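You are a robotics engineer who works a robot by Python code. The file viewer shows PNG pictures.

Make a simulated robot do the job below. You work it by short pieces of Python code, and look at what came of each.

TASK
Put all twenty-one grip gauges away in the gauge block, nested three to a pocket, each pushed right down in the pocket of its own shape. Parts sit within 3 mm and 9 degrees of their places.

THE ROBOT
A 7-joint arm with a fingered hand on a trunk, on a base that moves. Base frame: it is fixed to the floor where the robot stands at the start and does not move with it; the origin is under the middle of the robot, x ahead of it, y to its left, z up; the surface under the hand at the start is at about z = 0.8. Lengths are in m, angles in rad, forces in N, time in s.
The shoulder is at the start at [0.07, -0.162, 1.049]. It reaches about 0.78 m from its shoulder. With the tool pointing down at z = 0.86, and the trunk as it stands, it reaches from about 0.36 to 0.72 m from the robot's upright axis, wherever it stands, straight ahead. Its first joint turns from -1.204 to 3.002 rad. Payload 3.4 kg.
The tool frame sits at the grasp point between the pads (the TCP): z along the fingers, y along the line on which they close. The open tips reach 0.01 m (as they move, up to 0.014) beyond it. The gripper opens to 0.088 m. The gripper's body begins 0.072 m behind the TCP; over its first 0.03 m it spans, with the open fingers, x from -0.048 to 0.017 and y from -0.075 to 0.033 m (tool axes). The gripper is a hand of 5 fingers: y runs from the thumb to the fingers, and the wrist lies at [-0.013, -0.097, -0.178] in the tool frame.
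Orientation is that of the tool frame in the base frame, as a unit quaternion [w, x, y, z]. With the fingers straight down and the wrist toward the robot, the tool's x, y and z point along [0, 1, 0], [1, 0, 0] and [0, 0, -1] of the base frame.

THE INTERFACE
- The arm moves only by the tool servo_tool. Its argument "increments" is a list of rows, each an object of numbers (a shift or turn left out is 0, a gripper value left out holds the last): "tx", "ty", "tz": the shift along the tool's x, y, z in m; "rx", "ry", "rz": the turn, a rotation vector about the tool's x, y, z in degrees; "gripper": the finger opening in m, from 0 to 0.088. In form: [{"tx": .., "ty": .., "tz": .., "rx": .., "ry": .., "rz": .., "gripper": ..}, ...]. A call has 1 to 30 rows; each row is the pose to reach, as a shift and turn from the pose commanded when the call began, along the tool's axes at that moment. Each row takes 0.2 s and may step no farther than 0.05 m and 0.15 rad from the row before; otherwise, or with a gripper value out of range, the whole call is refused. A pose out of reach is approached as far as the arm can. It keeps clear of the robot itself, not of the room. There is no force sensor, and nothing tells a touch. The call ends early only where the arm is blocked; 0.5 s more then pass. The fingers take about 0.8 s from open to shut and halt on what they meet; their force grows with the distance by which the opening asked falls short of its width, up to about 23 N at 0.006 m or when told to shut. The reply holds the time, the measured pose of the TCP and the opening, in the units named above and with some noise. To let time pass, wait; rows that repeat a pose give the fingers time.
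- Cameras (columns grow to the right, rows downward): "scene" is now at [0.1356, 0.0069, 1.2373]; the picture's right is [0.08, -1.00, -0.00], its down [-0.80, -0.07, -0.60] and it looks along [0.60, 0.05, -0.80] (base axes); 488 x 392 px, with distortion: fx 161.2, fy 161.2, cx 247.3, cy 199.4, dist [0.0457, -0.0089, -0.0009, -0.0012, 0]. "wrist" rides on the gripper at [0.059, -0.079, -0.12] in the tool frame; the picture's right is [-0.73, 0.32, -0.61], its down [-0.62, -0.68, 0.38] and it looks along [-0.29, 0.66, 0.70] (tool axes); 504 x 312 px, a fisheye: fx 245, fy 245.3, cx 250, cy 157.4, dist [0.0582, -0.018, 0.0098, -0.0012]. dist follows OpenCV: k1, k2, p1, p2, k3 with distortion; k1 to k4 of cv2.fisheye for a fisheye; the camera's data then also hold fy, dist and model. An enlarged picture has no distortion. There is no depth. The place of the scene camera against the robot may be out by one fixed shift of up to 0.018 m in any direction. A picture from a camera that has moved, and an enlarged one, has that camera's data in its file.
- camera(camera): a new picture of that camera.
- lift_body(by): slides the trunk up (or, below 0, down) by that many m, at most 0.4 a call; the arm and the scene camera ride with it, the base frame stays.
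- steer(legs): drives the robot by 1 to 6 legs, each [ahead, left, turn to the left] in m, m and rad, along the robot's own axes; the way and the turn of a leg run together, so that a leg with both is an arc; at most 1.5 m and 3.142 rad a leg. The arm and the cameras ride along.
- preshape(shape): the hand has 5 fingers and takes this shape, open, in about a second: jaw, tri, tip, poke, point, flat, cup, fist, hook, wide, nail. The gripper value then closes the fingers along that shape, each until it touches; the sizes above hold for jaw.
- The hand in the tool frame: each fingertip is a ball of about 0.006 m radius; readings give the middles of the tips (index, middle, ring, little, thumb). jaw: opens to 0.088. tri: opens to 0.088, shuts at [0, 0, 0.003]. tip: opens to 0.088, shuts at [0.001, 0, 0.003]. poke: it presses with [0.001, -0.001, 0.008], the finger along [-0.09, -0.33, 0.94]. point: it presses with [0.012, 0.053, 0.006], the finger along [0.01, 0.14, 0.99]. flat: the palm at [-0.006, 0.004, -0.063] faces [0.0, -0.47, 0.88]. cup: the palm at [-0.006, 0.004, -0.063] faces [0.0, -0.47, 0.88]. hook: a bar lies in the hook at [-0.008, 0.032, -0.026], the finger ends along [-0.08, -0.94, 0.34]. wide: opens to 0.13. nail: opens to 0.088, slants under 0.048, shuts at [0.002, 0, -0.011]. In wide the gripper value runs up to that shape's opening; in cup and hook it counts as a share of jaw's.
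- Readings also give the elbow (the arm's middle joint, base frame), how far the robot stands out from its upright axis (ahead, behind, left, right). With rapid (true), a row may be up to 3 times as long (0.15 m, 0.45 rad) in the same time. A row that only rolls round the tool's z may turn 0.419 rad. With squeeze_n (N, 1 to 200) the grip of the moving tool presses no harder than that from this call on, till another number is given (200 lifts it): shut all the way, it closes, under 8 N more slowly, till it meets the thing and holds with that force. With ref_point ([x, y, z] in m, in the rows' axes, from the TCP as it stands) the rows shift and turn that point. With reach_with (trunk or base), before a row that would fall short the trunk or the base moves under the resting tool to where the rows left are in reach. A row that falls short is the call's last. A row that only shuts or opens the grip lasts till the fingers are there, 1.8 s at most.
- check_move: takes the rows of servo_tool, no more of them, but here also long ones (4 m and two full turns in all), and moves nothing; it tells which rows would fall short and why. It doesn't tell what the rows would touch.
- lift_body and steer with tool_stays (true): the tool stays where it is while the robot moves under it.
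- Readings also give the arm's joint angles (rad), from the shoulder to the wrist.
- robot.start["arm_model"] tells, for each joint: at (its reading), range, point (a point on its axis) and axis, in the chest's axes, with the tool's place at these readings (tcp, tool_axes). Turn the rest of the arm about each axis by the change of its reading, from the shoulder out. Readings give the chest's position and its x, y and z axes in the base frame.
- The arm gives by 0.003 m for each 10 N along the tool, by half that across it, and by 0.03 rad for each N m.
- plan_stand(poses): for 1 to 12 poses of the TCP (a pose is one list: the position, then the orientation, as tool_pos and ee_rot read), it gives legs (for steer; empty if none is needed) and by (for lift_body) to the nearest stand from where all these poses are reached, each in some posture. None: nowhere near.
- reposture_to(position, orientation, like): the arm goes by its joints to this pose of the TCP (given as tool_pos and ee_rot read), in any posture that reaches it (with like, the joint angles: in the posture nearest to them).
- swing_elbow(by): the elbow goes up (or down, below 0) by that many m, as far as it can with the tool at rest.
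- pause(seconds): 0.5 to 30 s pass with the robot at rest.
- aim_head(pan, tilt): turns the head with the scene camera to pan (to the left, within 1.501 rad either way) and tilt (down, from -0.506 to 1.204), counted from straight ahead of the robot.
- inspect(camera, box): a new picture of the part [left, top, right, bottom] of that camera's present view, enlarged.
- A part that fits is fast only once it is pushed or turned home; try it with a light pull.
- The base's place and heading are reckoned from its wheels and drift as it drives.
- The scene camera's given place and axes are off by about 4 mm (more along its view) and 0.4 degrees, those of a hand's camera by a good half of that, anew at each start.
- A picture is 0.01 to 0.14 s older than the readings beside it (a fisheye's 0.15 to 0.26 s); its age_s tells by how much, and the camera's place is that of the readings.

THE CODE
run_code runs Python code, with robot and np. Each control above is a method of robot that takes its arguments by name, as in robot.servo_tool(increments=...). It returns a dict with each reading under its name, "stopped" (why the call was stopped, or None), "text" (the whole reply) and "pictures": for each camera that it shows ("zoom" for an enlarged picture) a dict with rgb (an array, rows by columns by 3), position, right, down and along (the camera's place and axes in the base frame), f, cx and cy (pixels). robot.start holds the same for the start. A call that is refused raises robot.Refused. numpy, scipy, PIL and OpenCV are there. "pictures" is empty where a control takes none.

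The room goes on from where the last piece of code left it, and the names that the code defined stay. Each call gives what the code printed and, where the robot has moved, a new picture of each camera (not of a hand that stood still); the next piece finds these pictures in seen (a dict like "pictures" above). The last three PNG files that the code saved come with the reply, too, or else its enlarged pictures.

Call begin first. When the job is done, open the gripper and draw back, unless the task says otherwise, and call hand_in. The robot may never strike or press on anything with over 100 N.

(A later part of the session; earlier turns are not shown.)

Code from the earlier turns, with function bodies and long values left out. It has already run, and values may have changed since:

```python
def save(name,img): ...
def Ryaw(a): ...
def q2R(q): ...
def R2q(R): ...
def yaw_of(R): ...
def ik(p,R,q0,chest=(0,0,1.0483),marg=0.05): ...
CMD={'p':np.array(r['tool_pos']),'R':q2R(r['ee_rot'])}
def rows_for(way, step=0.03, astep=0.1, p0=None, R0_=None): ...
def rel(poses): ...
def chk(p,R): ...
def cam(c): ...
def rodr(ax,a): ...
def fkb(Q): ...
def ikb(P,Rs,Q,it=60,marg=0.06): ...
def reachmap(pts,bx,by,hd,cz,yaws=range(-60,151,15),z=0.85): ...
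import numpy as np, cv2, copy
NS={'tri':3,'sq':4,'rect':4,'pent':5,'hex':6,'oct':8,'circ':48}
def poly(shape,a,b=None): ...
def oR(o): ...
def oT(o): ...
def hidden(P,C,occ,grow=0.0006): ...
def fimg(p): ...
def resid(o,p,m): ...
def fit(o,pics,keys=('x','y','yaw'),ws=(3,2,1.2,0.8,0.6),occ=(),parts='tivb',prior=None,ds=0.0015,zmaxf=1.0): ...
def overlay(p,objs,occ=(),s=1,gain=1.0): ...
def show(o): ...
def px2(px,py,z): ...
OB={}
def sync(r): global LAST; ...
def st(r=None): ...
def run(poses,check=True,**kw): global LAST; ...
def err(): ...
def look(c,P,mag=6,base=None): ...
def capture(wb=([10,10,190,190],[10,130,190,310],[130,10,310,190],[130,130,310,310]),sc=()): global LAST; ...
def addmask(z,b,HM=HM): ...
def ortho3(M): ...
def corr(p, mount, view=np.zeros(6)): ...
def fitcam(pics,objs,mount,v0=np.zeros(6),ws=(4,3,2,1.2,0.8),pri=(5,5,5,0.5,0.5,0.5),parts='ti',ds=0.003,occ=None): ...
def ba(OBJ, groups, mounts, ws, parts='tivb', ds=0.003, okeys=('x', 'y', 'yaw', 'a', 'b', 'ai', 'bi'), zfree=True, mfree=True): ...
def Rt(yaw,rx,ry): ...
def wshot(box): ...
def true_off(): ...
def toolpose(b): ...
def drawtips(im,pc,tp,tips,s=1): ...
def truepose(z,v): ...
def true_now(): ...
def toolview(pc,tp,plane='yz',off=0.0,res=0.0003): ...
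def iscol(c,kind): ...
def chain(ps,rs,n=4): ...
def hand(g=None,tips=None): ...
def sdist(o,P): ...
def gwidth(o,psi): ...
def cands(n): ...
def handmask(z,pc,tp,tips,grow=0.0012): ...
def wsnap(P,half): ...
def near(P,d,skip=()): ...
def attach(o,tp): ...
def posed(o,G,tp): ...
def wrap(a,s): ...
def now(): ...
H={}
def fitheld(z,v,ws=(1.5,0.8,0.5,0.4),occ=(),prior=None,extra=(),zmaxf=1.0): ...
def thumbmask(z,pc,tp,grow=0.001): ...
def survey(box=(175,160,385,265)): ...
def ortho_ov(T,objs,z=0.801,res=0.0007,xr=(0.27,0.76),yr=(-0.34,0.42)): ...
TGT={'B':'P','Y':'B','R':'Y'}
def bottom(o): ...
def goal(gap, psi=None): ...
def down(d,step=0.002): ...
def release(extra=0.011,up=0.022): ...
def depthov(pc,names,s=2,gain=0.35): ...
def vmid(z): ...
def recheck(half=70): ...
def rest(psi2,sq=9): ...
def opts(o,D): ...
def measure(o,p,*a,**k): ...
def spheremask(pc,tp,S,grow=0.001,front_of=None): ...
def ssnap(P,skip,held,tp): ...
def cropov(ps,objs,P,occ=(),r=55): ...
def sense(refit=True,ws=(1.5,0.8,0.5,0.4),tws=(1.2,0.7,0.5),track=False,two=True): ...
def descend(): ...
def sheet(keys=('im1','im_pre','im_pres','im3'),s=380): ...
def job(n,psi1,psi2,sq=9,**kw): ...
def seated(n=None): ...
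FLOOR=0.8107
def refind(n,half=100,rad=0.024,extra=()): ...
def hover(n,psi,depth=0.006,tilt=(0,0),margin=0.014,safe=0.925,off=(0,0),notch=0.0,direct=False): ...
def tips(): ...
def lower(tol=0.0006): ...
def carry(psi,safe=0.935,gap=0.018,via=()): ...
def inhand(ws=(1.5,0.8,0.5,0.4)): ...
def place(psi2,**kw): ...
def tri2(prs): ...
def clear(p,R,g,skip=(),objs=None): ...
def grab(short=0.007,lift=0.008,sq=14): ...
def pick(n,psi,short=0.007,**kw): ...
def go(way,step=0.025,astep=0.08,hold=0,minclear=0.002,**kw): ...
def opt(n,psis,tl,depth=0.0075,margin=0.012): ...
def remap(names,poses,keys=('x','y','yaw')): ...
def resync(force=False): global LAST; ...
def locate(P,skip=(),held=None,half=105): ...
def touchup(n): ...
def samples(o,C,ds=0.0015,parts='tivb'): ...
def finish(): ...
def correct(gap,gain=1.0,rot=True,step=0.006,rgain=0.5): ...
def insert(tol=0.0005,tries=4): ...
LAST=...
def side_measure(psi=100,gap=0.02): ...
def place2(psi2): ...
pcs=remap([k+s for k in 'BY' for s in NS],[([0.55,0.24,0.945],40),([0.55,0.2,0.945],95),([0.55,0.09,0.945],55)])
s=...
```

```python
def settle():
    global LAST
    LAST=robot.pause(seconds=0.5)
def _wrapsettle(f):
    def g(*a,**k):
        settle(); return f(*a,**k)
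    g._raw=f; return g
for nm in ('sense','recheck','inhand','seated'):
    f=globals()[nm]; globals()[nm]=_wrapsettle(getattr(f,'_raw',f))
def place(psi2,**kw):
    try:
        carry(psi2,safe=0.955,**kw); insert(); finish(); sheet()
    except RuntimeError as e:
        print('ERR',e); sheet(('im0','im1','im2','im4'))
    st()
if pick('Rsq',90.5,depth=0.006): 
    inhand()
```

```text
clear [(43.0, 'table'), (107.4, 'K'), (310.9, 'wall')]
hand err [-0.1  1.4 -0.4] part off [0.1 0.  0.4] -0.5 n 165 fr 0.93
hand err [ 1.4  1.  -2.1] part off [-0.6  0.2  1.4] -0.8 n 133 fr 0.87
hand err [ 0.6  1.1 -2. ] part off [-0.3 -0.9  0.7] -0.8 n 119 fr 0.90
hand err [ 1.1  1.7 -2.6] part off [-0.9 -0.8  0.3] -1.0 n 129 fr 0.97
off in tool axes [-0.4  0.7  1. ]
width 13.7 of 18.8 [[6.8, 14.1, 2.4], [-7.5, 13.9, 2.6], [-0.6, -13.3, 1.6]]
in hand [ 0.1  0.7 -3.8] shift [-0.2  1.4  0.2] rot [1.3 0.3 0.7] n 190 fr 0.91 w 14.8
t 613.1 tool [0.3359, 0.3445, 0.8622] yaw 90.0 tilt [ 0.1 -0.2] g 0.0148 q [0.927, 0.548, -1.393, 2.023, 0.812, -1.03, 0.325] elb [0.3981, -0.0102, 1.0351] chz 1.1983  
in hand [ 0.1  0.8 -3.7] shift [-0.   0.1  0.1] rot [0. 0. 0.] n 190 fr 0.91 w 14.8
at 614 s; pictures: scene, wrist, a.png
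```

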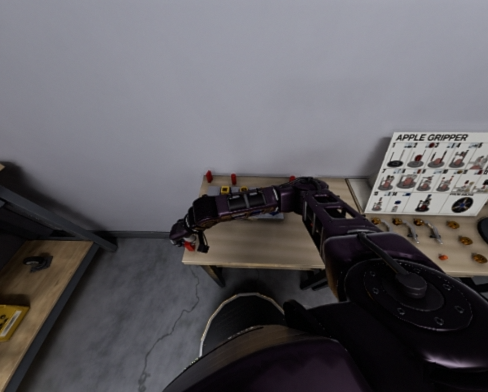

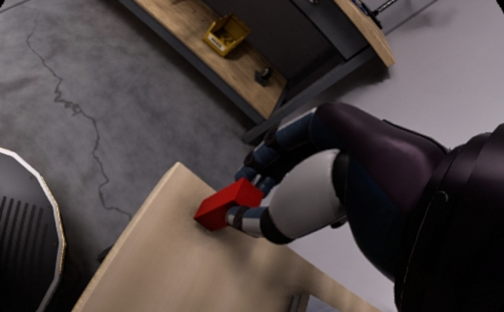

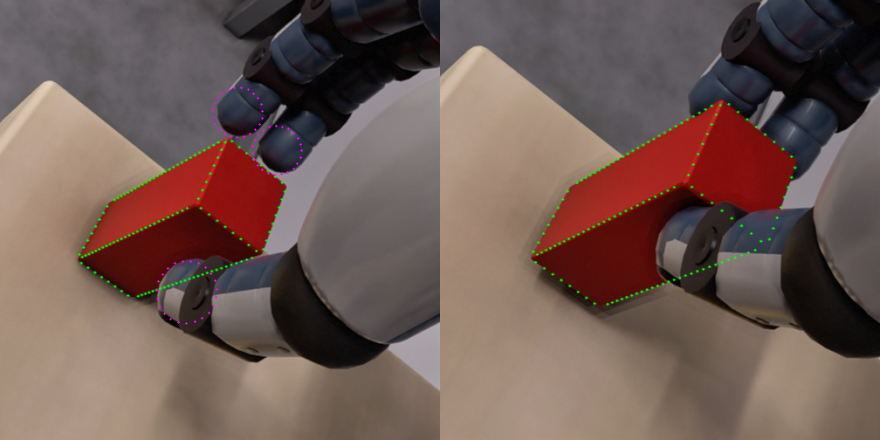

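```python
place(88.8)
```

```text
place yaw 89.7 clear [(2.3, 'Ysq'), (15.0, 'Bsq'), (34.5, 'Boct')]
in hand [ 0.   0.2 -4.2] shift [-0.1 -0.5 -0.5] rot [-0.6  0.5 -0.5] n 192 fr 0.92 w 14.9
  e [-0.  -1.7] gap 15.2 yaw -1.1 tilt -0.2 0.2 slip [-0.3  0.4  0.7] [-0.   0.4 -1.4] cam 517 0.75 held 372 0.94 scn 686 0.83 h145 0.09 tgt [ 0.1 -0.2] dz -2.1
  e [-0.4 -0.6] gap 3.4 yaw 0.1 tilt -0.5 -1.1 slip [ 0.1  0.1 -0.2] [ 0.2 -1.5  0.8] cam 490 0.74 held 373 0.96 scn 661 0.81 h148 0.08 tgt [ 0.1 -0.1] dz -2.9
  e [ 0.6 -0. ] gap 2.6 yaw -0.6 tilt 0.3 0.7 slip [-0.1 -0.4  0.1] [-0.2  1.9 -0.8] cam 496 0.74 held 370 0.95 scn 665 0.81 h150 0.08 tgt [-0. -0.] dz -2.4
  e [0.3 0.6] gap 2.5 yaw -0.7 tilt 0.1 0.9 slip [-0.1  0.1  0. ] [ 0.1  0.1 -0.1] cam 519 0.77 held 363 0.93 scn 664 0.81 h148 0.07 tgt [ 0. -0.] dz -2.0
  e [ 0.3 -0.2] gap 1.7 yaw 0.5 tilt 0.4 0.8 slip [ 0.3  0.  -0. ] [-0.1 -0.   1.1] cam 512 0.77 held 368 0.95 scn 659 0.80 h149 0.09 tgt [-0. -0.] dz -2.5
T e [-0.4  1. ] gap -2.5 yaw -0.2 tilt 0.4 0.9 slip [-0.2  0.   0.1] [-0.   0.  -0.6] cam 513 0.77 held 288 0.94 scn 668 0.81 h135 0.09  dz -2.0
T e [-0.5  0.4] gap -7.2 yaw 0.0 tilt 0.3 0.8 slip [-0.1 -0.1 -0. ] [ 0.   0.  -0.5] cam 476 0.74 held 260 0.94 scn 667 0.81 h123 0.07  dz -1.8
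T e [-0.7 -0.9] gap -18.7 yaw 2.1 tilt 0.2 0.6 slip [-0.4  0.  -0.1] [ 0.2 -0.3  1.6] cam 400 0.68 held 184 0.94 scn 624 0.77 h83 0.05  dz -2.3
T e [-0.1  0.6] gap -28.7 yaw 0.2 tilt 0.3 0.7 slip [-1.   0.2 -0.1] [-0.  -0.1 -0.3] cam 434 0.76 held 130 0.89 scn 644 0.82 h56 0.09  dz -1.4
T e [-0.4 -0.7] gap -40.9 yaw -0.4 tilt 0.3 0.7 slip [-0.8  0.  -0.4] [-0.1 -0.  -0.9] cam 364 0.69 held 92 0.97 scn 600 0.78 h34 0.07  dz -0.8
Rsq bottom z 0.8109 offset [0.27 0.46] yaw -0.6 tilt 0.2 0.6 n 133 fr 0.87 cam 396 0.68 scn 630 0.79
t 639.2 tool [0.5716, 0.2434, 0.8847] yaw 88.2 tilt [0.8 1. ] g 0.0294 q [1.038, 0.74, -1.159, 1.358, 1.576, -0.965, -0.682] elb [0.4109, -0.0588, 1.0847] chz 1.2003
at 639 s; pictures: scene, wrist, a.png
```

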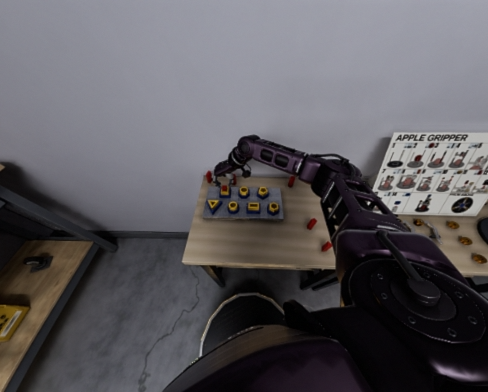

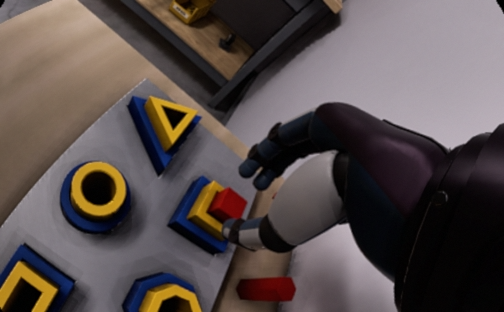

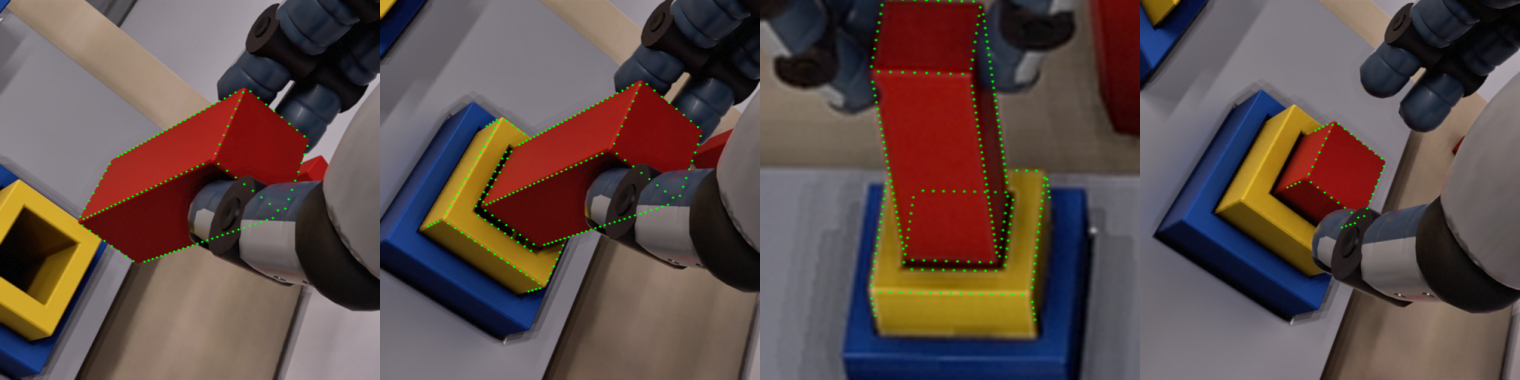

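```python
if pick('Rpent',51.9,depth=0.006,notch=0.0042,margin=0.016): place(106.8)
```

```text
clear [(43.0, 'table'), (51.2, 'Rtri'), (77.5, 'K')]
resync pos [-3.1  3.2 -0.9]
hand err [-1.5  1.3  0.7] part off [ 0.3 -0.3 -0.2] -0.4 n 149 fr 0.93
hand err [-0.5 -0.6 -0.1] part off [-0.1 -1.6  0.3] -0.6 n 114 fr 0.80
hand err [-0.2 -0.5 -1.5] part off [ 0.9 -0.9  0.9] 0.3 n 118 fr 0.92
off in tool axes [-0.2  0.1  1.5]
width 15.3 of 16.6 [[6.8, 13.2, 2.2], [-7.5, 12.0, 3.2], [-0.1, -11.8, 1.8]]
in hand [-0.5  2.  -4.3] shift [-0.6  1.1  0.2] rot [2.3 0.7 2.2] n 190 fr 0.98 w 14.5
t 652.5 tool [0.4239, -0.0933, 0.8605] yaw 51.6 tilt [-0.2  0.1] g 0.0145 q [0.799, 1.841, -1.641, 2.058, 1.904, -0.148, -0.689] elb [0.2293, -0.2737, 1.2323] chz 1.1959  
place yaw 110.8 clear [(1.4, 'Ypent'), (14.1, 'Bpent'), (33.8, 'Yoct')]
in hand [ 0.3  0.5 -4.8] shift [ 0.8 -1.4 -0.5] rot [-1.6  0.8 -1.9] n 189 fr 0.98 w 13.1
  e [-0.4  1. ] gap 16.3 yaw 0.1 tilt 0.2 -0.1 slip [0.3 0.6 1. ] [-0.3 -0.2 -0.1] cam 527 0.74 held 308 0.81 scn 666 0.80 h163 0.12 tgt [ 0.1 -0.1] dz -0.7
  e [-2.3  1. ] gap 3.5 yaw -2.2 tilt -1.3 -0.4 slip [-0.4  0.3 -0.6] [ 1.5  0.1 -1.9] cam 509 0.74 held 301 0.83 scn 654 0.79 h154 0.21 tgt [-0. -0.] dz -1.8
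  e [-0.5  1. ] gap 2.3 yaw -0.9 tilt -0.8 -0.4 slip [0. 0. 0.] [ 0.  -0.1 -0.1] cam 504 0.73 held 306 0.84 scn 647 0.78 h154 0.21 tgt [ 0. -0.] dz -1.7
  e [0.1 0.4] gap 2.6 yaw -0.5 tilt -0.6 0.3 slip [-0.1 -0.1  0. ] [-0.3  0.6 -0. ] cam 502 0.71 held 306 0.84 scn 655 0.79 h155 0.21 tgt [ 0.  -0.1] dz -1.3
T e [-0.2  0.3] gap -2.4 yaw 1.3 tilt -0.5 0.2 slip [ 0.  -0.1 -0. ] [-0.  -0.2  1.8] cam 508 0.71 held 245 0.81 scn 653 0.78 h148 0.11  dz -0.7
T e [ 1.  -0.6] gap -7.3 yaw 2.0 tilt -0.4 -0.2 slip [0.2 0.2 0.4] [ 0.  -0.5  2.6] cam 467 0.69 held 231 0.86 scn 643 0.78 h134 0.22  dz -0.2
T e [-0.8 -0.4] gap -19.2 yaw 2.2 tilt -0.7 0.1 slip [-0.2  0.1  0.2] [ 0.2 -0.2  2.7] cam 462 0.73 held 148 0.72 scn 640 0.77 h95 0.19  dz -1.3
T e [ 0.1 -0.3] gap -30.2 yaw 2.0 tilt -0.7 0.2 slip [-0.2  0.1  0.1] [ 0.3 -0.2  2.5] cam 388 0.74 held 101 0.70 scn 628 0.77 h65 0.25  dz -1.4
T e [ 0.2 -0.5] gap -41.4 yaw 2.5 tilt -0.6 0.3 slip [-0.1  0.1  0.1] [ 0.1 -0.1  3.1] cam 343 0.72 held 88 0.96 scn 613 0.78 h39 0.27  dz -1.0
Rpent bottom z 0.8107 offset [ 0.85 -0.63] yaw -0.6 tilt 0.5 -0.0 n 85 fr 0.70 cam 438 0.73 scn 634 0.77
t 677.1 tool [0.5684, 0.0812, 0.884] yaw 106.7 tilt [1.  1.5] g 0.0289 q [1.052, 1.054, -1.253, 1.292, 2.033, -1.162, -1.414] elb [0.3868, -0.1422, 1.1212] chz 1.1991
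at 677 s; pictures: scene, wrist, a.png
```

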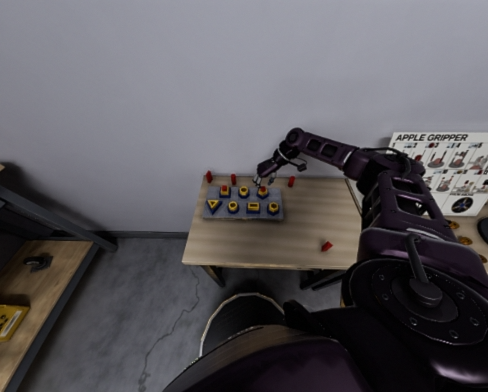

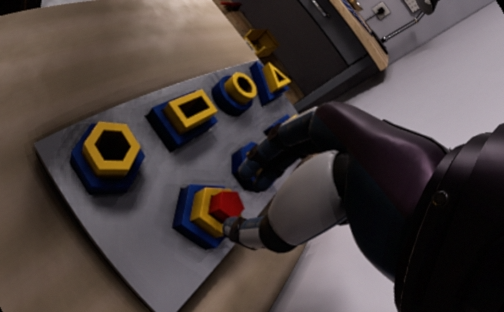

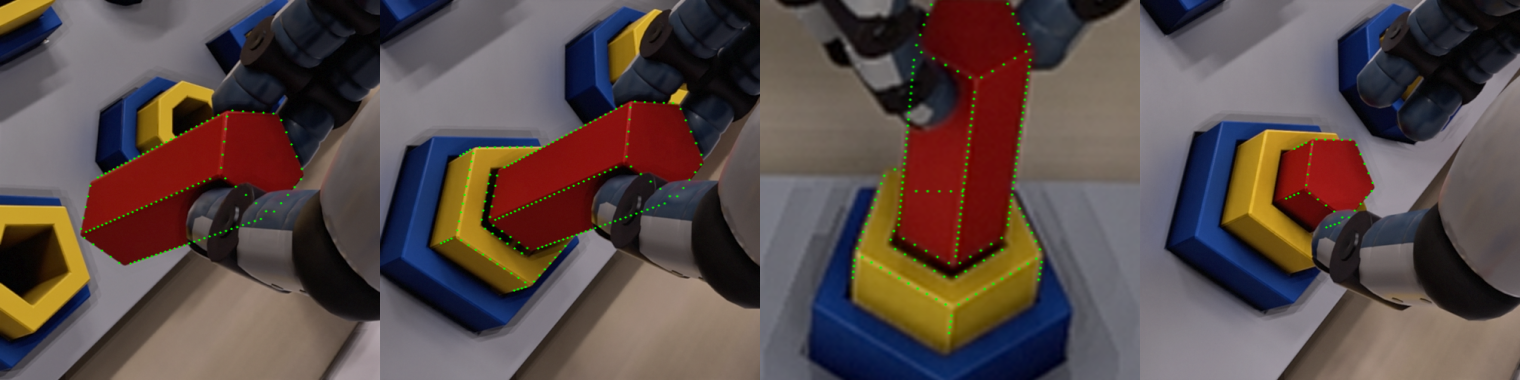

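```python
if OB['Rpent'].get('done'):
    if pick('Rcirc',55,depth=0.006,notch=0.002,margin=0.016): place(90)
```

```text
clear [(43.0, 'table'), (110.9, 'Rtri'), (128.1, 'poster')]
resync pos [-3.2 -2.8  2.5]
hand err [-2.6 -0.2  1.2] part off [ 1.2 -0.  -0.4] 0.0 n 125 fr 0.88
hand err [ 0.3  1.6 -0.7] part off [ 1.  -0.6 -0.3] 0.0 n 99 fr 0.86
hand err [-0.1  3.5 -0.2] part off [ 1.4 -0.6 -0.3] 0.0 n 84 fr 0.82
hand err [ 0.1  3.3 -0.3] part off [ 1.  -0.6 -0.6] 0.0 n 98 fr 0.86
off in tool axes [0.2 0.5 0.1]
width 17.2 of 17.9 [[7.9, 14.0, 1.2], [-6.4, 13.3, 2.2], [0.8, -11.9, 1.2]]
in hand [-0.2  2.5 -3.3] shift [ 0.1  2.  -0.2] rot [ 1.4  0.4 -0. ] n 150 fr 0.83 w 17.1
t 692.2 tool [0.3538, -0.2769, 0.8617] yaw 54.7 tilt [-0.2 -0.2] g 0.0171 q [1.478, 2.171, -2.147, 1.569, 2.48, -0.82, -1.71] elb [0.1076, -0.2887, 1.1966] chz 1.1994  
place yaw 90.0 clear [(2.2, 'Ycirc'), (15.4, 'Bcirc'), (31.6, 'Brect')]
resync pos [ 2.2 -0.3 -3.4]
in hand [ 0.8  0.7 -4.6] shift [ 1.  -1.8 -1.3] rot [-0.4 -0.2 -0. ] n 180 fr 0.99 w 15.9
resync pos [3.2 2.3 0.8]
  e [-2.9 -1.8] gap 16.3 yaw 0.0 tilt -1.0 0.3 slip [-0.5  1.2  1.5] [ 0.8  0.1 -0. ] cam 438 0.76 held 334 0.99 scn 552 0.82 h114 0.16 tgt [-0.1 -0.1] dz -0.8
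  e [0.3 0.6] gap 4.7 yaw 0.0 tilt -0.4 -0.0 slip [ 0.1 -0.1 -0.1] [-0.  0.  0.] cam 403 0.78 held 324 0.97 scn 457 0.78 h110 0.10 tgt [-0.3 -0.1] dz -0.2
  e [-1.  -0.3] gap 1.4 yaw 0.0 tilt -0.4 -0.1 slip [-0.   0.1  0.1] [ 0.1 -0.1 -0. ] cam 403 0.79 held 316 0.94 scn 453 0.75 h112 0.11 tgt [-0.  0.] dz -0.9
  e [-0.9 -0.7] gap 1.9 yaw 0.0 tilt -0.4 -0.0 slip [-0.  0. -0.] [0. 0. 0.] cam 401 0.79 held 320 0.95 scn 464 0.76 h114 0.12 tgt [ 0. -0.] dz -1.2
  e [-2.   0.1] gap 3.1 yaw 0.0 tilt -0.3 -1.6 slip [-0.1 -0.  -0.5] [-0.  -1.5 -0. ] cam 418 0.82 held 314 0.96 scn 453 0.76 h104 0.12 tgt [-0. -0.] dz -0.9
  e [-1.5  0.4] gap 2.0 yaw 0.0 tilt -0.4 -1.1 slip [-0.   0.1  0.1] [ 0.1 -0.1 -0. ] cam 395 0.79 held 313 0.95 scn 459 0.75 h106 0.10 tgt [0. 0.] dz -1.0
  e [-0.  -0.7] gap 2.4 yaw 0.0 tilt 0.4 -0.2 slip [ 0.3 -0.2  0.1] [-0.3  0.3  0. ] cam 391 0.79 held 323 0.95 scn 461 0.78 h112 0.10 tgt [ 0.1 -0.1] dz -0.7
T e [-0.2 -0.3] gap -2.6 yaw 0.0 tilt 0.5 -0.3 slip [0. 0. 0.] [-0.  -0.2 -0. ] cam 388 0.75 held 229 0.95 scn 443 0.74 h105 0.10  dz -0.3
T e [-1.  -0.4] gap -8.1 yaw 0.0 tilt 0.5 -0.3 slip [ 0.1 -0.1 -0.1] [-0.1 -0.1 -0. ] cam 384 0.76 held 202 0.96 scn 434 0.74 h90 0.07  dz -0.8
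T e [0.8 0.1] gap -19.0 yaw 0.0 tilt 0.4 -0.4 slip [-0.1  0.1  0.2] [ 0.1 -0.3 -0. ] cam 331 0.71 held 132 0.81 scn 389 0.68 h66 0.22  dz -0.5
T e [0.4 0.2] gap -30.9 yaw 0.0 tilt 0.5 -0.5 slip [ 0.  -0.1 -0.2] [-0.1 -0.3 -0. ] cam 310 0.72 held 121 0.97 scn 385 0.70 h42 0.04  dz -1.7
T e [0.4 0.4] gap -39.7 yaw 0.0 tilt 0.6 -0.4 slip [-0.1  0.   0.1] [-0.1 -0.2 -0. ] cam 312 0.76 held 113 0.98 scn 386 0.72 h45 0.04  dz 0.4
Rcirc bottom z 0.8101 offset [-0.05 -1.78] yaw 0.0 tilt 0.4 -1.0 n 174 fr 0.93 cam 308 0.71 scn 383 0.68
t 721.9 tool [0.491, 0.2058, 0.8874] yaw 90.0 tilt [-0.8  1.9] g 0.0285 q [0.922, 0.967, -1.159, 1.775, 1.511, -0.892, -0.497] elb [0.3849, -0.1268, 1.0864] chz 1.198
at 722 s; pictures: scene, wrist, a.png
```

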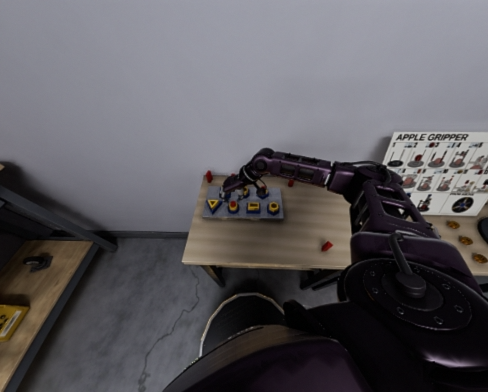

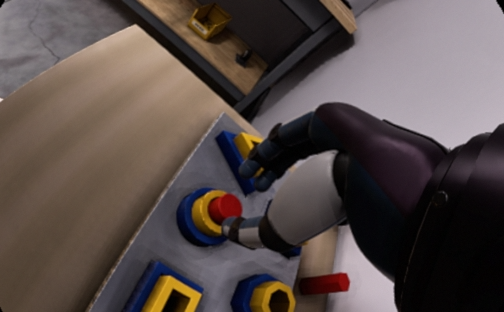

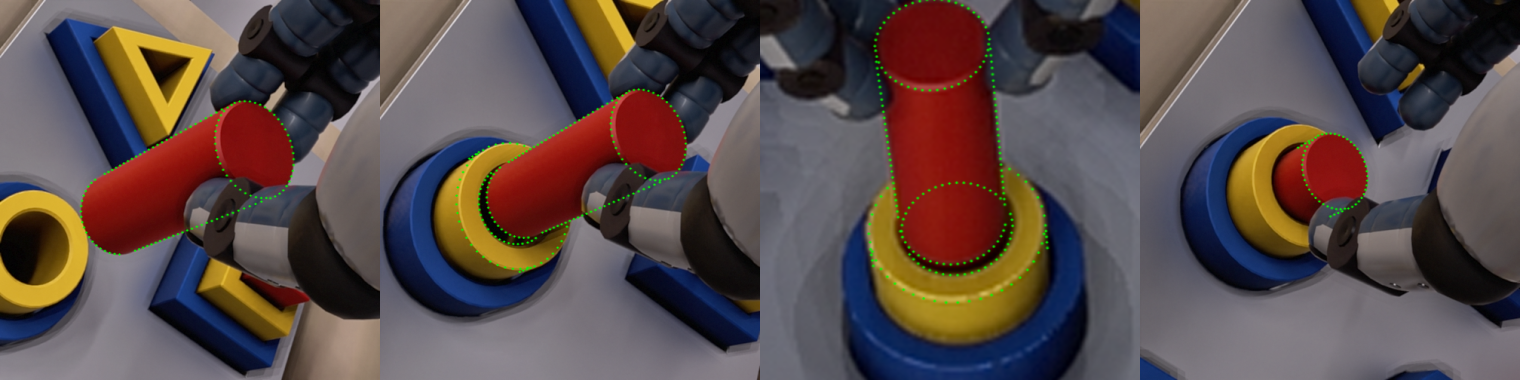

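```python
go(([*CMD['p'][:2],0.94],CMD['R']),step=0.02)
go(([0.58,-0.02,0.935],Rt(42.4,0,-8)))
if pick('Roct',42.4,tilt=(0,-8),depth=0.0062,notch=0.001,margin=0.015): place(88.8)
```

```text
clear [(17.3, 'wall'), (42.3, 'table'), (54.9, 'K')]
hand err [-2.5 -1.5 -0.8] part off [-0.2  0.3  0.5] 0.5 n 116 fr 0.60
hand err [-0.4 -1.6 -0.4] part off [-0.2 -0.1  1.2] -0.2 n 122 fr 0.64
hand err [-0.9 -1.7 -1.5] part off [0.2 0.2 1.6] 0.2 n 126 fr 0.68
off in tool axes [ 0.2 -0.7  1.3]
width 19.0 of 19.8 [[8.6, 14.9, 2.9], [-8.1, 13.6, 2.9], [1.6, -13.0, 2.1]]
in hand [ 0.6  1.1 -5.5] shift [ 1.7 -0.1 -1. ] rot [ 1.1 -2.8 -0.8] n 214 fr 0.99 w 18.9
t 734.5 tool [0.6359, -0.0496, 0.861] yaw 42.3 tilt [ 5.3 -5.7] g 0.0189 q [0.817, 1.314, -1.175, 1.447, 1.414, -0.557, -0.206] elb [0.334, -0.2069, 1.1352] chz 1.199  
place yaw 90.7 clear [(0.2, 'Yoct'), (13.3, 'Boct'), (32.0, 'Rsq')]
in hand [ 0.4  1.2 -4.6] shift [-0.3  0.1  0.9] rot [ 0.3 -0.2 -0.3] n 221 fr 0.99 w 16.5
  e [-0.6 -0.3] gap 16.5 yaw -2.0 tilt 0.4 -0.1 slip [-0.4  0.4  0.9] [-0.7  0.  -2.1] cam 596 0.69 held 329 0.70 scn 767 0.81 h167 0.05 tgt [ 0.1 -0.1] dz -0.7
  e [-0.9  0.9] gap 3.1 yaw -1.5 tilt -0.6 0.5 slip [-0.2  0.2  0. ] [ 0.5  0.5 -0.8] cam 594 0.75 held 380 0.81 scn 737 0.79 h185 0.05 tgt [-0. -0.] dz -1.6
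  e [0.7 0.4] gap 2.6 yaw 0.0 tilt -0.3 0.1 slip [-0.  -0.  -0.1] [ 0.1 -0.1  0.2] cam 605 0.77 held 394 0.84 scn 742 0.79 h195 0.09 tgt [ 0. -0.] dz -1.3
  e [0.7 0.4] gap 2.6 yaw 0.0 tilt -0.3 0.1 slip [ 0. -0. -0.] [-0.  -0.   0.1] cam 601 0.77 held 386 0.82 scn 733 0.78 h187 0.08 tgt [-0. -0.] dz -0.9
  e [-0.4 -0.1] gap 1.9 yaw -0.2 tilt -0.3 0.2 slip [-0.   0.   0.1] [-0.1  0.  -0.2] cam 593 0.75 held 377 0.80 scn 734 0.78 h192 0.09 tgt [0. 0.] dz -1.1
T e [0.3 0.2] gap -3.6 yaw -0.0 tilt -0.3 0.2 slip [0.  0.  0.1] [ 0.  -0.1  0.2] cam 557 0.74 held 323 0.80 scn 741 0.79 h186 0.09  dz -1.6
T e [-0.8  0.2] gap -8.6 yaw 0.0 tilt -0.2 0.5 slip [ 0.2 -0.2 -0.2] [-0.   0.2  0.2] cam 537 0.75 held 285 0.80 scn 728 0.78 h159 0.09  dz -1.9
T e [-1.1  0.1] gap -19.5 yaw -0.2 tilt -0.1 0.4 slip [ 0.2 -0.1 -0.2] [-0.1  0.2 -0. ] cam 450 0.71 held 210 0.81 scn 716 0.77 h122 0.13  dz -1.8
T e [1.5 0.1] gap -30.4 yaw -0.8 tilt -0.4 0.1 slip [ 0.2 -0.2 -0.2] [ 0.  -0.  -0.7] cam 394 0.71 held 142 0.87 scn 709 0.78 h80 0.12  dz -1.7
T e [ 0.2 -0.3] gap -41.1 yaw -0.7 tilt -0.3 0.2 slip [ 0.7 -0.1 -0.3] [-0.  -0.  -0.5] cam 351 0.76 held 81 0.86 scn 700 0.79 h44 0.21  dz -1.2
Roct bottom z 0.8109 offset [ 0.49 -0.07] yaw 3.1 tilt 0.1 0.0 n 109 fr 0.77 cam 462 0.74 scn 723 0.79
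t 758.6 tool [0.5702, 0.1624, 0.8841] yaw 87.6 tilt [5.3 1. ] g 0.0322 q [0.946, 0.976, -1.121, 1.531, 1.611, -0.894, -0.77] elb [0.3854, -0.1304, 1.0966] chz 1.1994
at 759 s; pictures: scene, wrist, a.png
```

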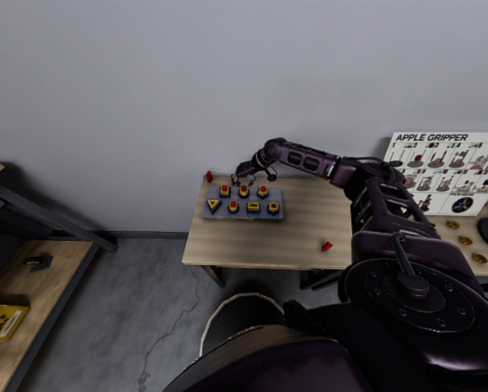

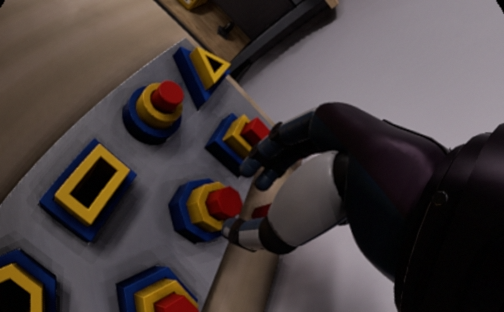

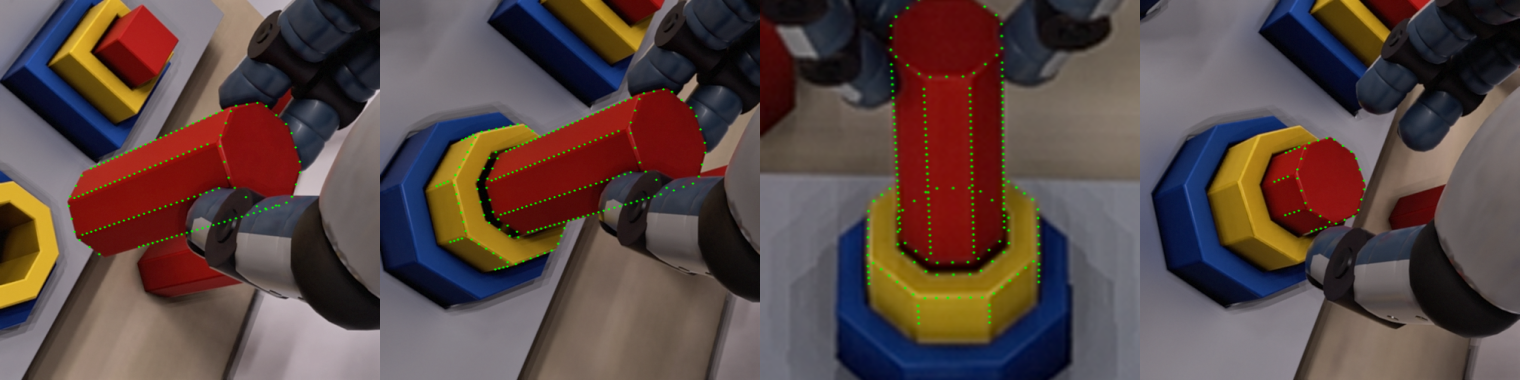

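```python
if OB['Roct'].get('done'):
    go(([*CMD['p'][:2],0.935],CMD['R']),step=0.02)
    go(([0.60,0.2,0.935],Rt(50.7,0,-12)))
    if pick('Rhex',50.7,tilt=(0,-12),depth=0.0065,notch=0.0003,margin=0.014): place(88.7)
```

```text
clear [(15.5, 'wall'), (30.9, 'K'), (40.5, 'Boct')]
hand err [-0.7 -0.1 -1.2] part off [-0.3 -0.4  0.6] -0.3 n 158 fr 0.78
hand err [-0.2 -1.7 -2.4] part off [-0.7 -0.5  1.3] -0.7 n 185 fr 0.92
hand err [ 0.3 -2.3 -1.5] part off [-1.1 -0.4  0.8] -0.8 n 178 fr 0.92
hand err [-0.2 -2.  -0.9] part off [-0.9 -0.3  1.5] -0.9 n 169 fr 0.92
off in tool axes [ 0.1 -0.2 -0.5]
width 17.0 of 19.5 [[7.5, 13.1, 1.9], [-8.6, 14.3, 2.7], [0.8, -12.6, 1.4]]
in hand [-2.1  0.4 -3.2] shift [-0.6  0.  -0.4] rot [ 2.7 -2.3  8. ] n 142 fr 0.74 w 16.5
t 773.6 tool [0.6493, 0.2148, 0.8616] yaw 50.4 tilt [ 9.2 -7.8] g 0.0165 q [1.011, 0.705, -1.18, 1.347, 0.829, -0.883, 0.204] elb [0.4093, -0.0491, 1.0734] chz 1.1991  
place yaw 96.0 clear [(1.4, 'Yhex'), (14.9, 'Bhex'), (28.2, 'Yrect')]
resync pos [-0.8 -2.2  3.6]
in hand [-3.5  0.3 -3.4] shift [-1.4 -0.1 -0.1] rot [-0.  -3.9  5.6] n 180 fr 0.96 w 17.2
  e [0.5 0.3] gap 14.2 yaw -2.0 tilt -0.8 0.2 slip [-0.8  1.3  1.4] [ 0.4  0.4 -2.6] cam 255 0.62 held 322 0.82 scn 345 0.80 h171 0.14 tgt [-0.1  0. ] dz -2.5
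  e [-0.6  0. ] gap 4.0 yaw 1.5 tilt 0.0 -0.2 slip [ 0.4 -0.1  0. ] [-0.  -0.1  2. ] cam 254 0.63 held 284 0.74 scn 353 0.79 h161 0.15 tgt [ 0. -0.] dz -2.4
  e [-1.2 -0.4] gap 2.0 yaw 0.2 tilt 0.4 -0.3 slip [ 0.2 -0.2  0.2] [-0.3 -0.2 -0.3] cam 250 0.63 held 290 0.75 scn 341 0.78 h164 0.11 tgt [-0.  0.] dz -2.4
  e [ 0.5 -0.4] gap 2.6 yaw 0.7 tilt 0.1 -0.1 slip [-0.2  0.2 -0.3] [0.3 0.1 0.4] cam 245 0.63 held 304 0.79 scn 334 0.77 h168 0.19 tgt [-0.1 -0. ] dz -2.3
T e [-0.6 -0.8] gap -3.2 yaw 0.2 tilt -0.1 -0.2 slip [-0.1  0.1  0. ] [ 0.1 -0.  -0.5] cam 228 0.56 held 232 0.75 scn 327 0.75 h154 0.18  dz -2.5
T e [ 0.4 -0.2] gap -7.9 yaw 1.2 tilt 0.0 -0.3 slip [-0.4  0.3  0.3] [ 0.1 -0.1  0.4] cam 219 0.59 held 219 0.81 scn 320 0.73 h129 0.14  dz -1.9
T e [0.1 0.8] gap -19.8 yaw -1.3 tilt -0.1 -0.3 slip [-0.2 -0.8 -0. ] [ 0.   0.  -1.9] cam 198 0.58 held 161 0.82 scn 337 0.77 h88 0.09  dz -3.2
T e [ 0.4 -0.4] gap -30.4 yaw 0.9 tilt 0.1 -0.1 slip [-0.4 -0.   0.3] [0.1 0.1 0.4] cam 179 0.62 held 109 0.84 scn 340 0.79 h59 0.12  dz -2.5
T e [-0.2 -0.2] gap -41.2 yaw 1.8 tilt 0.1 -0.1 slip [-0.5 -0.   0.1] [0.1 0.  1.2] cam 166 0.64 held 62 0.81 scn 329 0.79 h32 0.09  dz -2.1
Rhex bottom z 0.8105 offset [0.62 0.46] yaw 0.5 tilt -0.1 0.1 n 96 fr 0.84 cam 172 0.58 scn 330 0.77
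t 798.1 tool [0.487, 0.0459, 0.8848] yaw 100.7 tilt [6.  1.9] g 0.0312 q [0.805, 1.398, -1.185, 1.831, 1.951, -0.81, -1.227] elb [0.3205, -0.2269, 1.1512] chz 1.1979
at 798 s; pictures: scene, wrist, a.png
```

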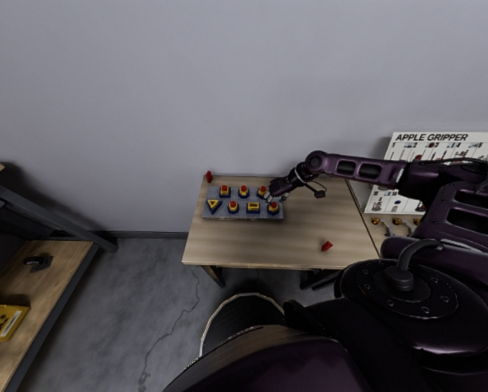

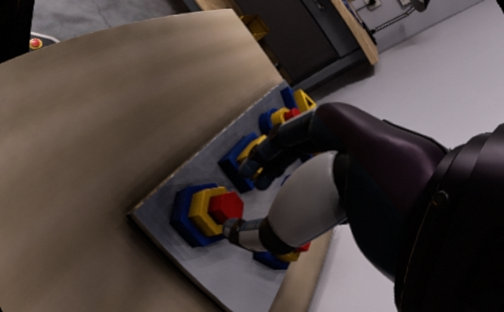

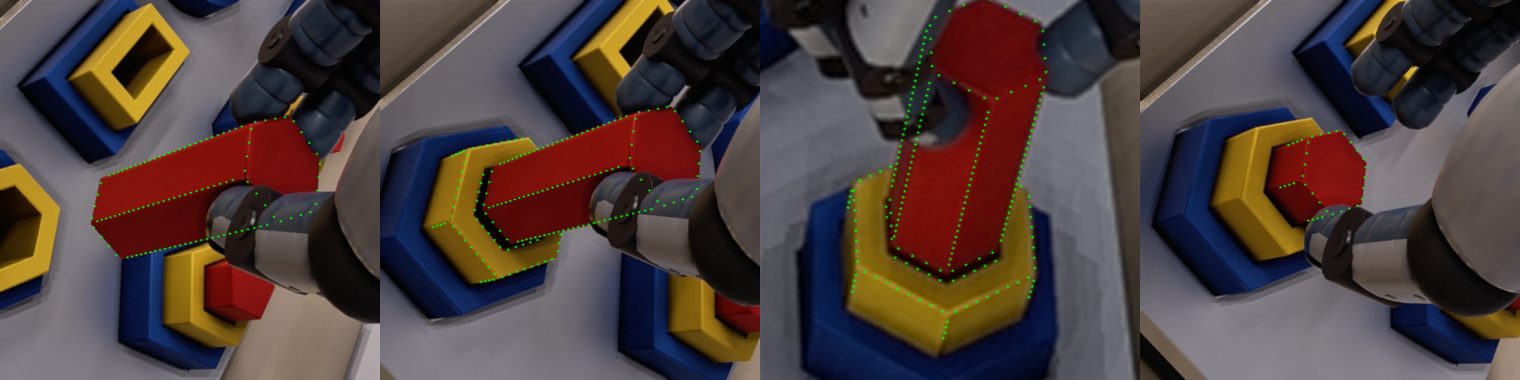

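```python
go(([*CMD['p'][:2],0.945],CMD['R']),step=0.02); H.clear()
go(([0.58,0.25,0.945],Rt(70.7,0,-16))); st()
o=OB['Rrect']; t=OB['Yrect']
def chkway(way):
    ps=rows_for([(np.array(w[0],float),w[1],None) for w in way],0.06,0.2)
    print(len(ps),robot.check_move(increments=rel(ps))['text'].split('\n')[0][:330])
for ry in (-14,-18):
    R1=Rt(70.7,0,ry); R2=Rt(-1.2,0,ry)
    print(ry,clear(oT(o)-[0,0,0.004],R1,0.026,skip=['Rrect'])[:2],clear(oT(t)+[0,0,0.01],R2,0.024,skip=['Rrect','Yrect'])[:3])
    chkway([([o['x'],o['y'],0.925],R1),([o['x'],o['y'],0.85],R1)])
    chkway([([t['x'],t['y'],0.955],R2),([t['x'],t['y'],0.86],R2)])
```

```text
t 801.6 tool [0.5821, 0.248, 0.9412] yaw 70.3 tilt [14.8 -5.4] g 0.0312 q [1.114, 0.798, -1.19, 1.71, 0.96, -1.023, 0.038] elb [0.4139, -0.0726, 1.1055] chz 1.1984  
-14 [(0.010228409490139156, 'wall'), (0.04084727517285436, 'table')] [(0.013447275172854383, 'Brect'), (0.029110505936308713, 'K'), (0.0386986457880126, 'Yoct')]
4 every row is in reach
9 every row is in reach
-18 [(0.013778090760283142, 'wall'), (0.040421908091614944, 'table')] [(0.01302190809161497, 'Brect'), (0.0286851388550693, 'K'), (0.03802387747206389, 'Yoct')]
4 every row is in reach
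9 every row is in reach
at 802 s; pictures: scene, wrist
```

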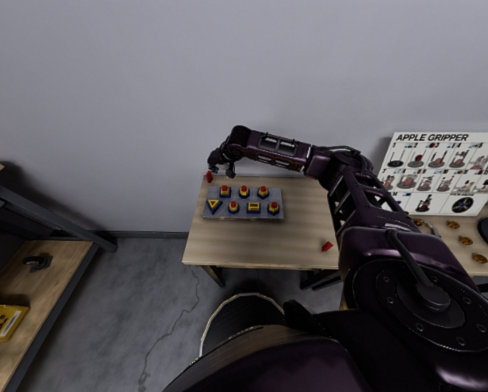

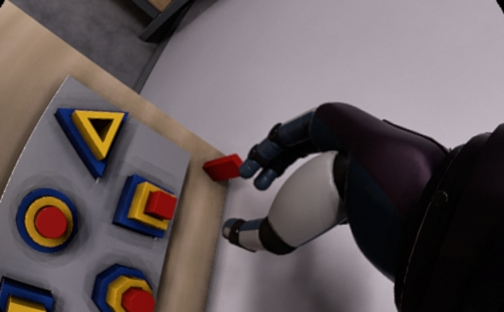

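```python
if pick('Rrect',70.7,tilt=(0,-16),depth=0.0068,margin=0.014):
    LAST=robot.pause(seconds=1.5); inhand(); print(tips())
```

```text
clear [(13.0, 'wall'), (40.7, 'table'), (45.4, 'K')]
resync pos [ 1.7 -2.6 -3.4]
hand err [ 1.7 -0.1 -1. ] part off [-1.3  0.1  0.4] -0.3 n 168 fr 0.95
hand err [ 2.   0.7 -0.2] part off [-0.4 -0.7  0.3] -0.3 n 142 fr 0.90
hand err [ 1.5  0.7 -0.6] part off [-1.1  0.2  0.9] -0.2 n 118 fr 0.92
off in tool axes [0.3 0.1 0.5]
width 9.1 of 11.9 [[6.5, 8.8, 2.9], [-7.6, 10.6, 3.1], [-0.2, -10.1, 1.8]]
in hand [-1.9 -0.5 -5.1] shift [ 0.3 -0.5 -1.1] rot [ 0.6  0.3 -1.6] n 202 fr 0.96 w 9.1
t 812.5 tool [0.6605, 0.3274, 0.8608] yaw 70.5 tilt [15.  -5.3] g 0.0091 q [1.129, 0.365, -1.227, 0.894, 1.091, -0.75, -0.37] elb [0.4171, 0.0602, 1.0812] chz 1.1996  
in hand [-1.6 -0.5 -5.3] shift [ 0.3  0.1 -0.1] rot [ 0.2 -0.1  0.7] n 201 fr 0.96 w 9.0
[[8.1, 10.1, 3.3], [-7.6, 10.6, 3.1], [0.0, -9.9, 1.5]]
at 815 s; pictures: scene, wrist, a.png
```

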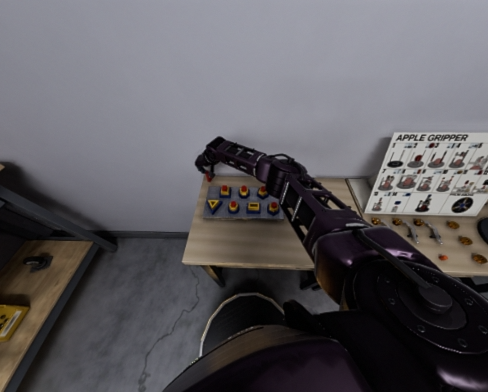

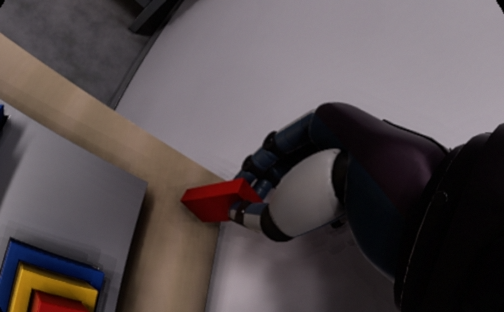

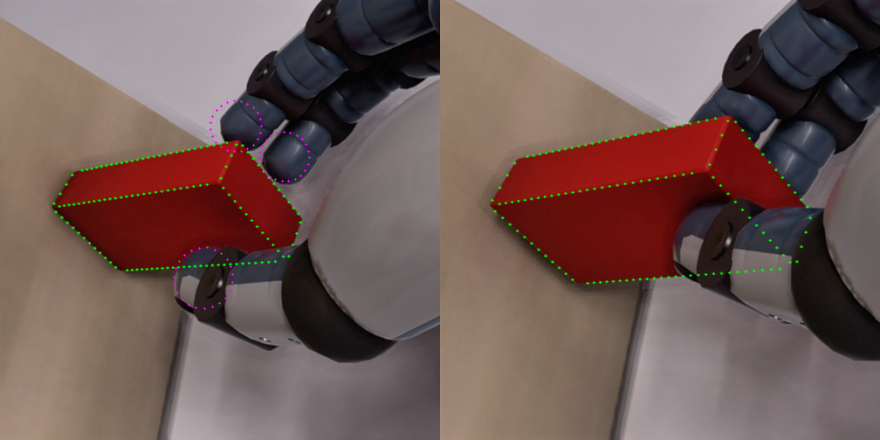

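```python
def descend():
    S=H['S']; t=OB[H['t']]; full=t['z']-FLOOR; p,R=S['tp']
    low=min((p+R@np.array(LAST['fingertips'][k]))[2] for k in (0,1,4))-0.0055-bottom(S['q'])[2]
    lim=min(full+0.0003,low-0.0003); print('depth allowed %.1f of %.1f'%(lim*1e3,full*1e3))
    while S['gap']>-lim+0.001:
        g0=S['gap']; tg=max(-lim,g0-(0.005 if g0>-0.006 else 0.011))
        if tg<-lim+0.003: tg=-lim
        correct(tg,rot=False,gain=0.5,step=0.002); S=sense(track=True)
        if np.linalg.norm(S['slip'])>3 or (S['gap']-tg>0.003 and S['gap']>-lim+0.0018): raise RuntimeError('stuck on the way down')
        if tg<=-lim: break
    if lim>full: down(0.0008)
try:
    go(([*CMD['p'][:2],0.94],CMD['R']),step=0.02); go(([0.58,0.22,0.95],CMD['R']))
    side_measure(100); sheet(('im1','im2','im4'))
except RuntimeError as e: print('ERR',e)
st()
```

```text
in hand [-2.1  0.5 -4. ] shift [-0.5  1.   1.3] rot [1.2 0.3 0.9] n 179 fr 0.85 w 9.1
  e [0.4 1.5] gap 19.3 yaw 82.9 tilt -3.3 -0.8 slip [ 0.1  0.6 -0.1] [ 2.2 -1.   2.3] cam 619 0.78 held 255 0.87 scn 471 0.77 h72 0.06  dz 0.2
[-1.98  1.06 -4.07]
  e [-0.5  0.3] gap 18.0 yaw 82.7 tilt -3.3 -0.8 slip [-0.1 -0.1 -0. ] [-0.1 -0.  -0.2] cam 612 0.78 held 255 0.87 scn 471 0.77 h72 0.06  dz 0.9
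[-2.05  0.97 -4.07]
  e [-0.3  0. ] gap 15.6 yaw 82.2 tilt -3.3 -0.8 slip [-0.1 -0.  -0. ] [ 0.   0.  -0.1] cam 590 0.77 held 260 0.88 scn 463 0.76 h75 0.05 tgt [ 0.1 -0. ] dz 0.5
[-2.19  0.94 -4.09]
t 824.1 tool [0.4895, 0.1282, 0.9195] yaw 99.5 tilt [15.5  2.5] g 0.0093 q [0.92, 1.272, -1.19, 2.025, 1.487, -0.757, -0.74] elb [0.347, -0.1994, 1.1405] chz 1.1997
at 824 s; pictures: scene, wrist, a.png
```

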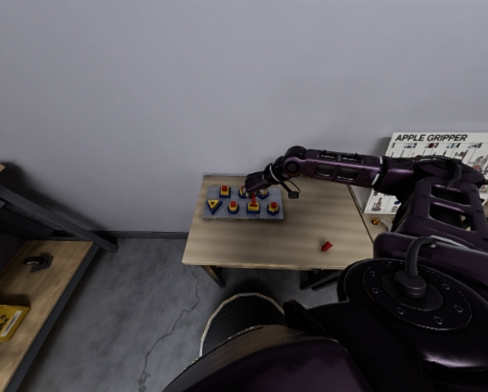

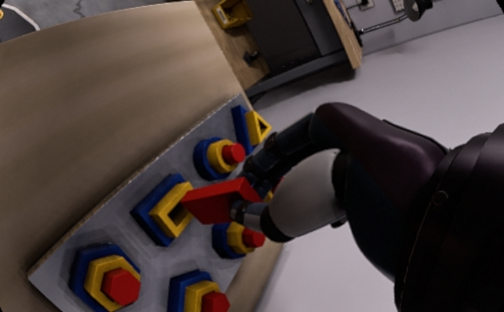

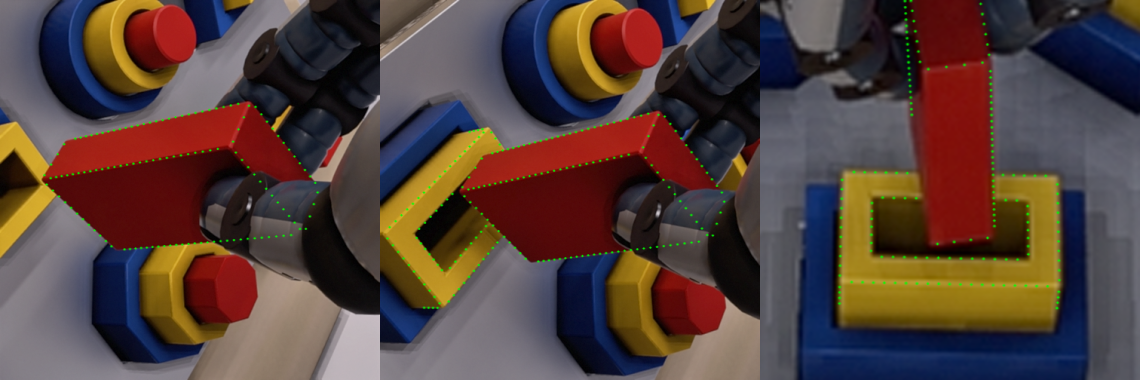

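```python
try:
    p,R=goal(0.022,50); 
    go((CMD['p']+[0,0,0.008],CMD['R']))
    place2(-1.2)
except RuntimeError as e: print('ERR',e); sheet(('im1','im2','im4'))
st()
```

```text
place yaw 1.6
  e [ 0.7 -2.6] gap 16.0 yaw 0.4 tilt -0.8 -1.2 slip [ 0.4 -1.1 -0.2] [-1.2 -0.4 -0.4] cam 462 0.68 held 233 0.92 scn 230 0.73 h29 0.30 tgt [ 0.  -0.3] dz -0.1
  e [-0.8 -1.2] gap 2.9 yaw 0.6 tilt 0.0 -0.5 slip [ 0.  0. -0.] [ 0.2  0.1 -0. ] cam 446 0.70 held 226 0.97 scn 217 0.73 h14 0.06 tgt [0. 0.] dz -1.1
  e [-0.  -0.7] gap 2.3 yaw 0.6 tilt 0.0 -0.4 slip [ 0. -0. -0.] [-0.  0.  0.] cam 451 0.71 held 210 0.90 scn 213 0.72 h15 0.97 tgt [-0.1 -0. ] dz -1.0
  e [ 0.1 -0.4] gap 2.4 yaw -0.2 tilt 0.1 -0.3 slip [-0.4  0.   0.1] [-0.1  0.1 -0.9] cam 458 0.72 held 215 0.91 scn 213 0.72 h15 0.67 tgt [0. 0.] dz -0.8
T e [-0.2  0.6] gap -3.0 yaw 0.4 tilt 0.1 -0.5 slip [-0.1  0.1  0.1] [-0.1 -0.1  0.6] cam 435 0.68 held 168 0.96 scn 202 0.71 h7 0.13  dz -0.9
depth allowed 41.1 of 41.4
T e [-0.3  0.6] gap -7.4 yaw -0.1 tilt 0.2 -0.4 slip [-0.  0.  0.] [-0.1  0.1  0.1] cam 456 0.71 held 145 0.94 scn 204 0.76 h0 9.00  dz -0.2
T e [0.3 0.3] gap -18.7 yaw -0.7 tilt 0.2 -0.4 slip [-0.1  0.1  0. ] [-0.3  0.1 -0.4] cam 453 0.73 held 102 0.89 scn 207 0.79 h0 9.00  dz -0.5
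T e [0.  0.3] gap -30.4 yaw -0.2 tilt 0.2 -0.3 slip [-0.1  0.   0. ] [-0.   0.1  0.1] cam 430 0.72 held 67 0.87 scn 195 0.80 h0 9.00  dz -1.2
T e [ 1.1 -1.5] gap -39.6 yaw -1.0 tilt 0.2 0.0 slip [ 0.5 -0.3 -0.1] [-0.2 -0.  -0.8] cam 396 0.75 held 47 0.81 scn 208 0.80 h0 9.00  dz 0.3
Rrect bottom z 0.8100 offset [ 1.6  -0.61] yaw -0.8 tilt -0.2 -0.1 n 53 fr 0.78 cam 444 0.71 scn 203 0.76
t 845.8 tool [0.4919, 0.1272, 0.8856] yaw 1.3 tilt [  2.6 -15. ] g 0.0247 q [1.838, 0.606, -2.51, 2.159, 0.757, -1.377, 2.161] elb [0.4374, -0.0174, 1.2438] chz 1.1956
at 846 s; pictures: scene, wrist, a.png
```

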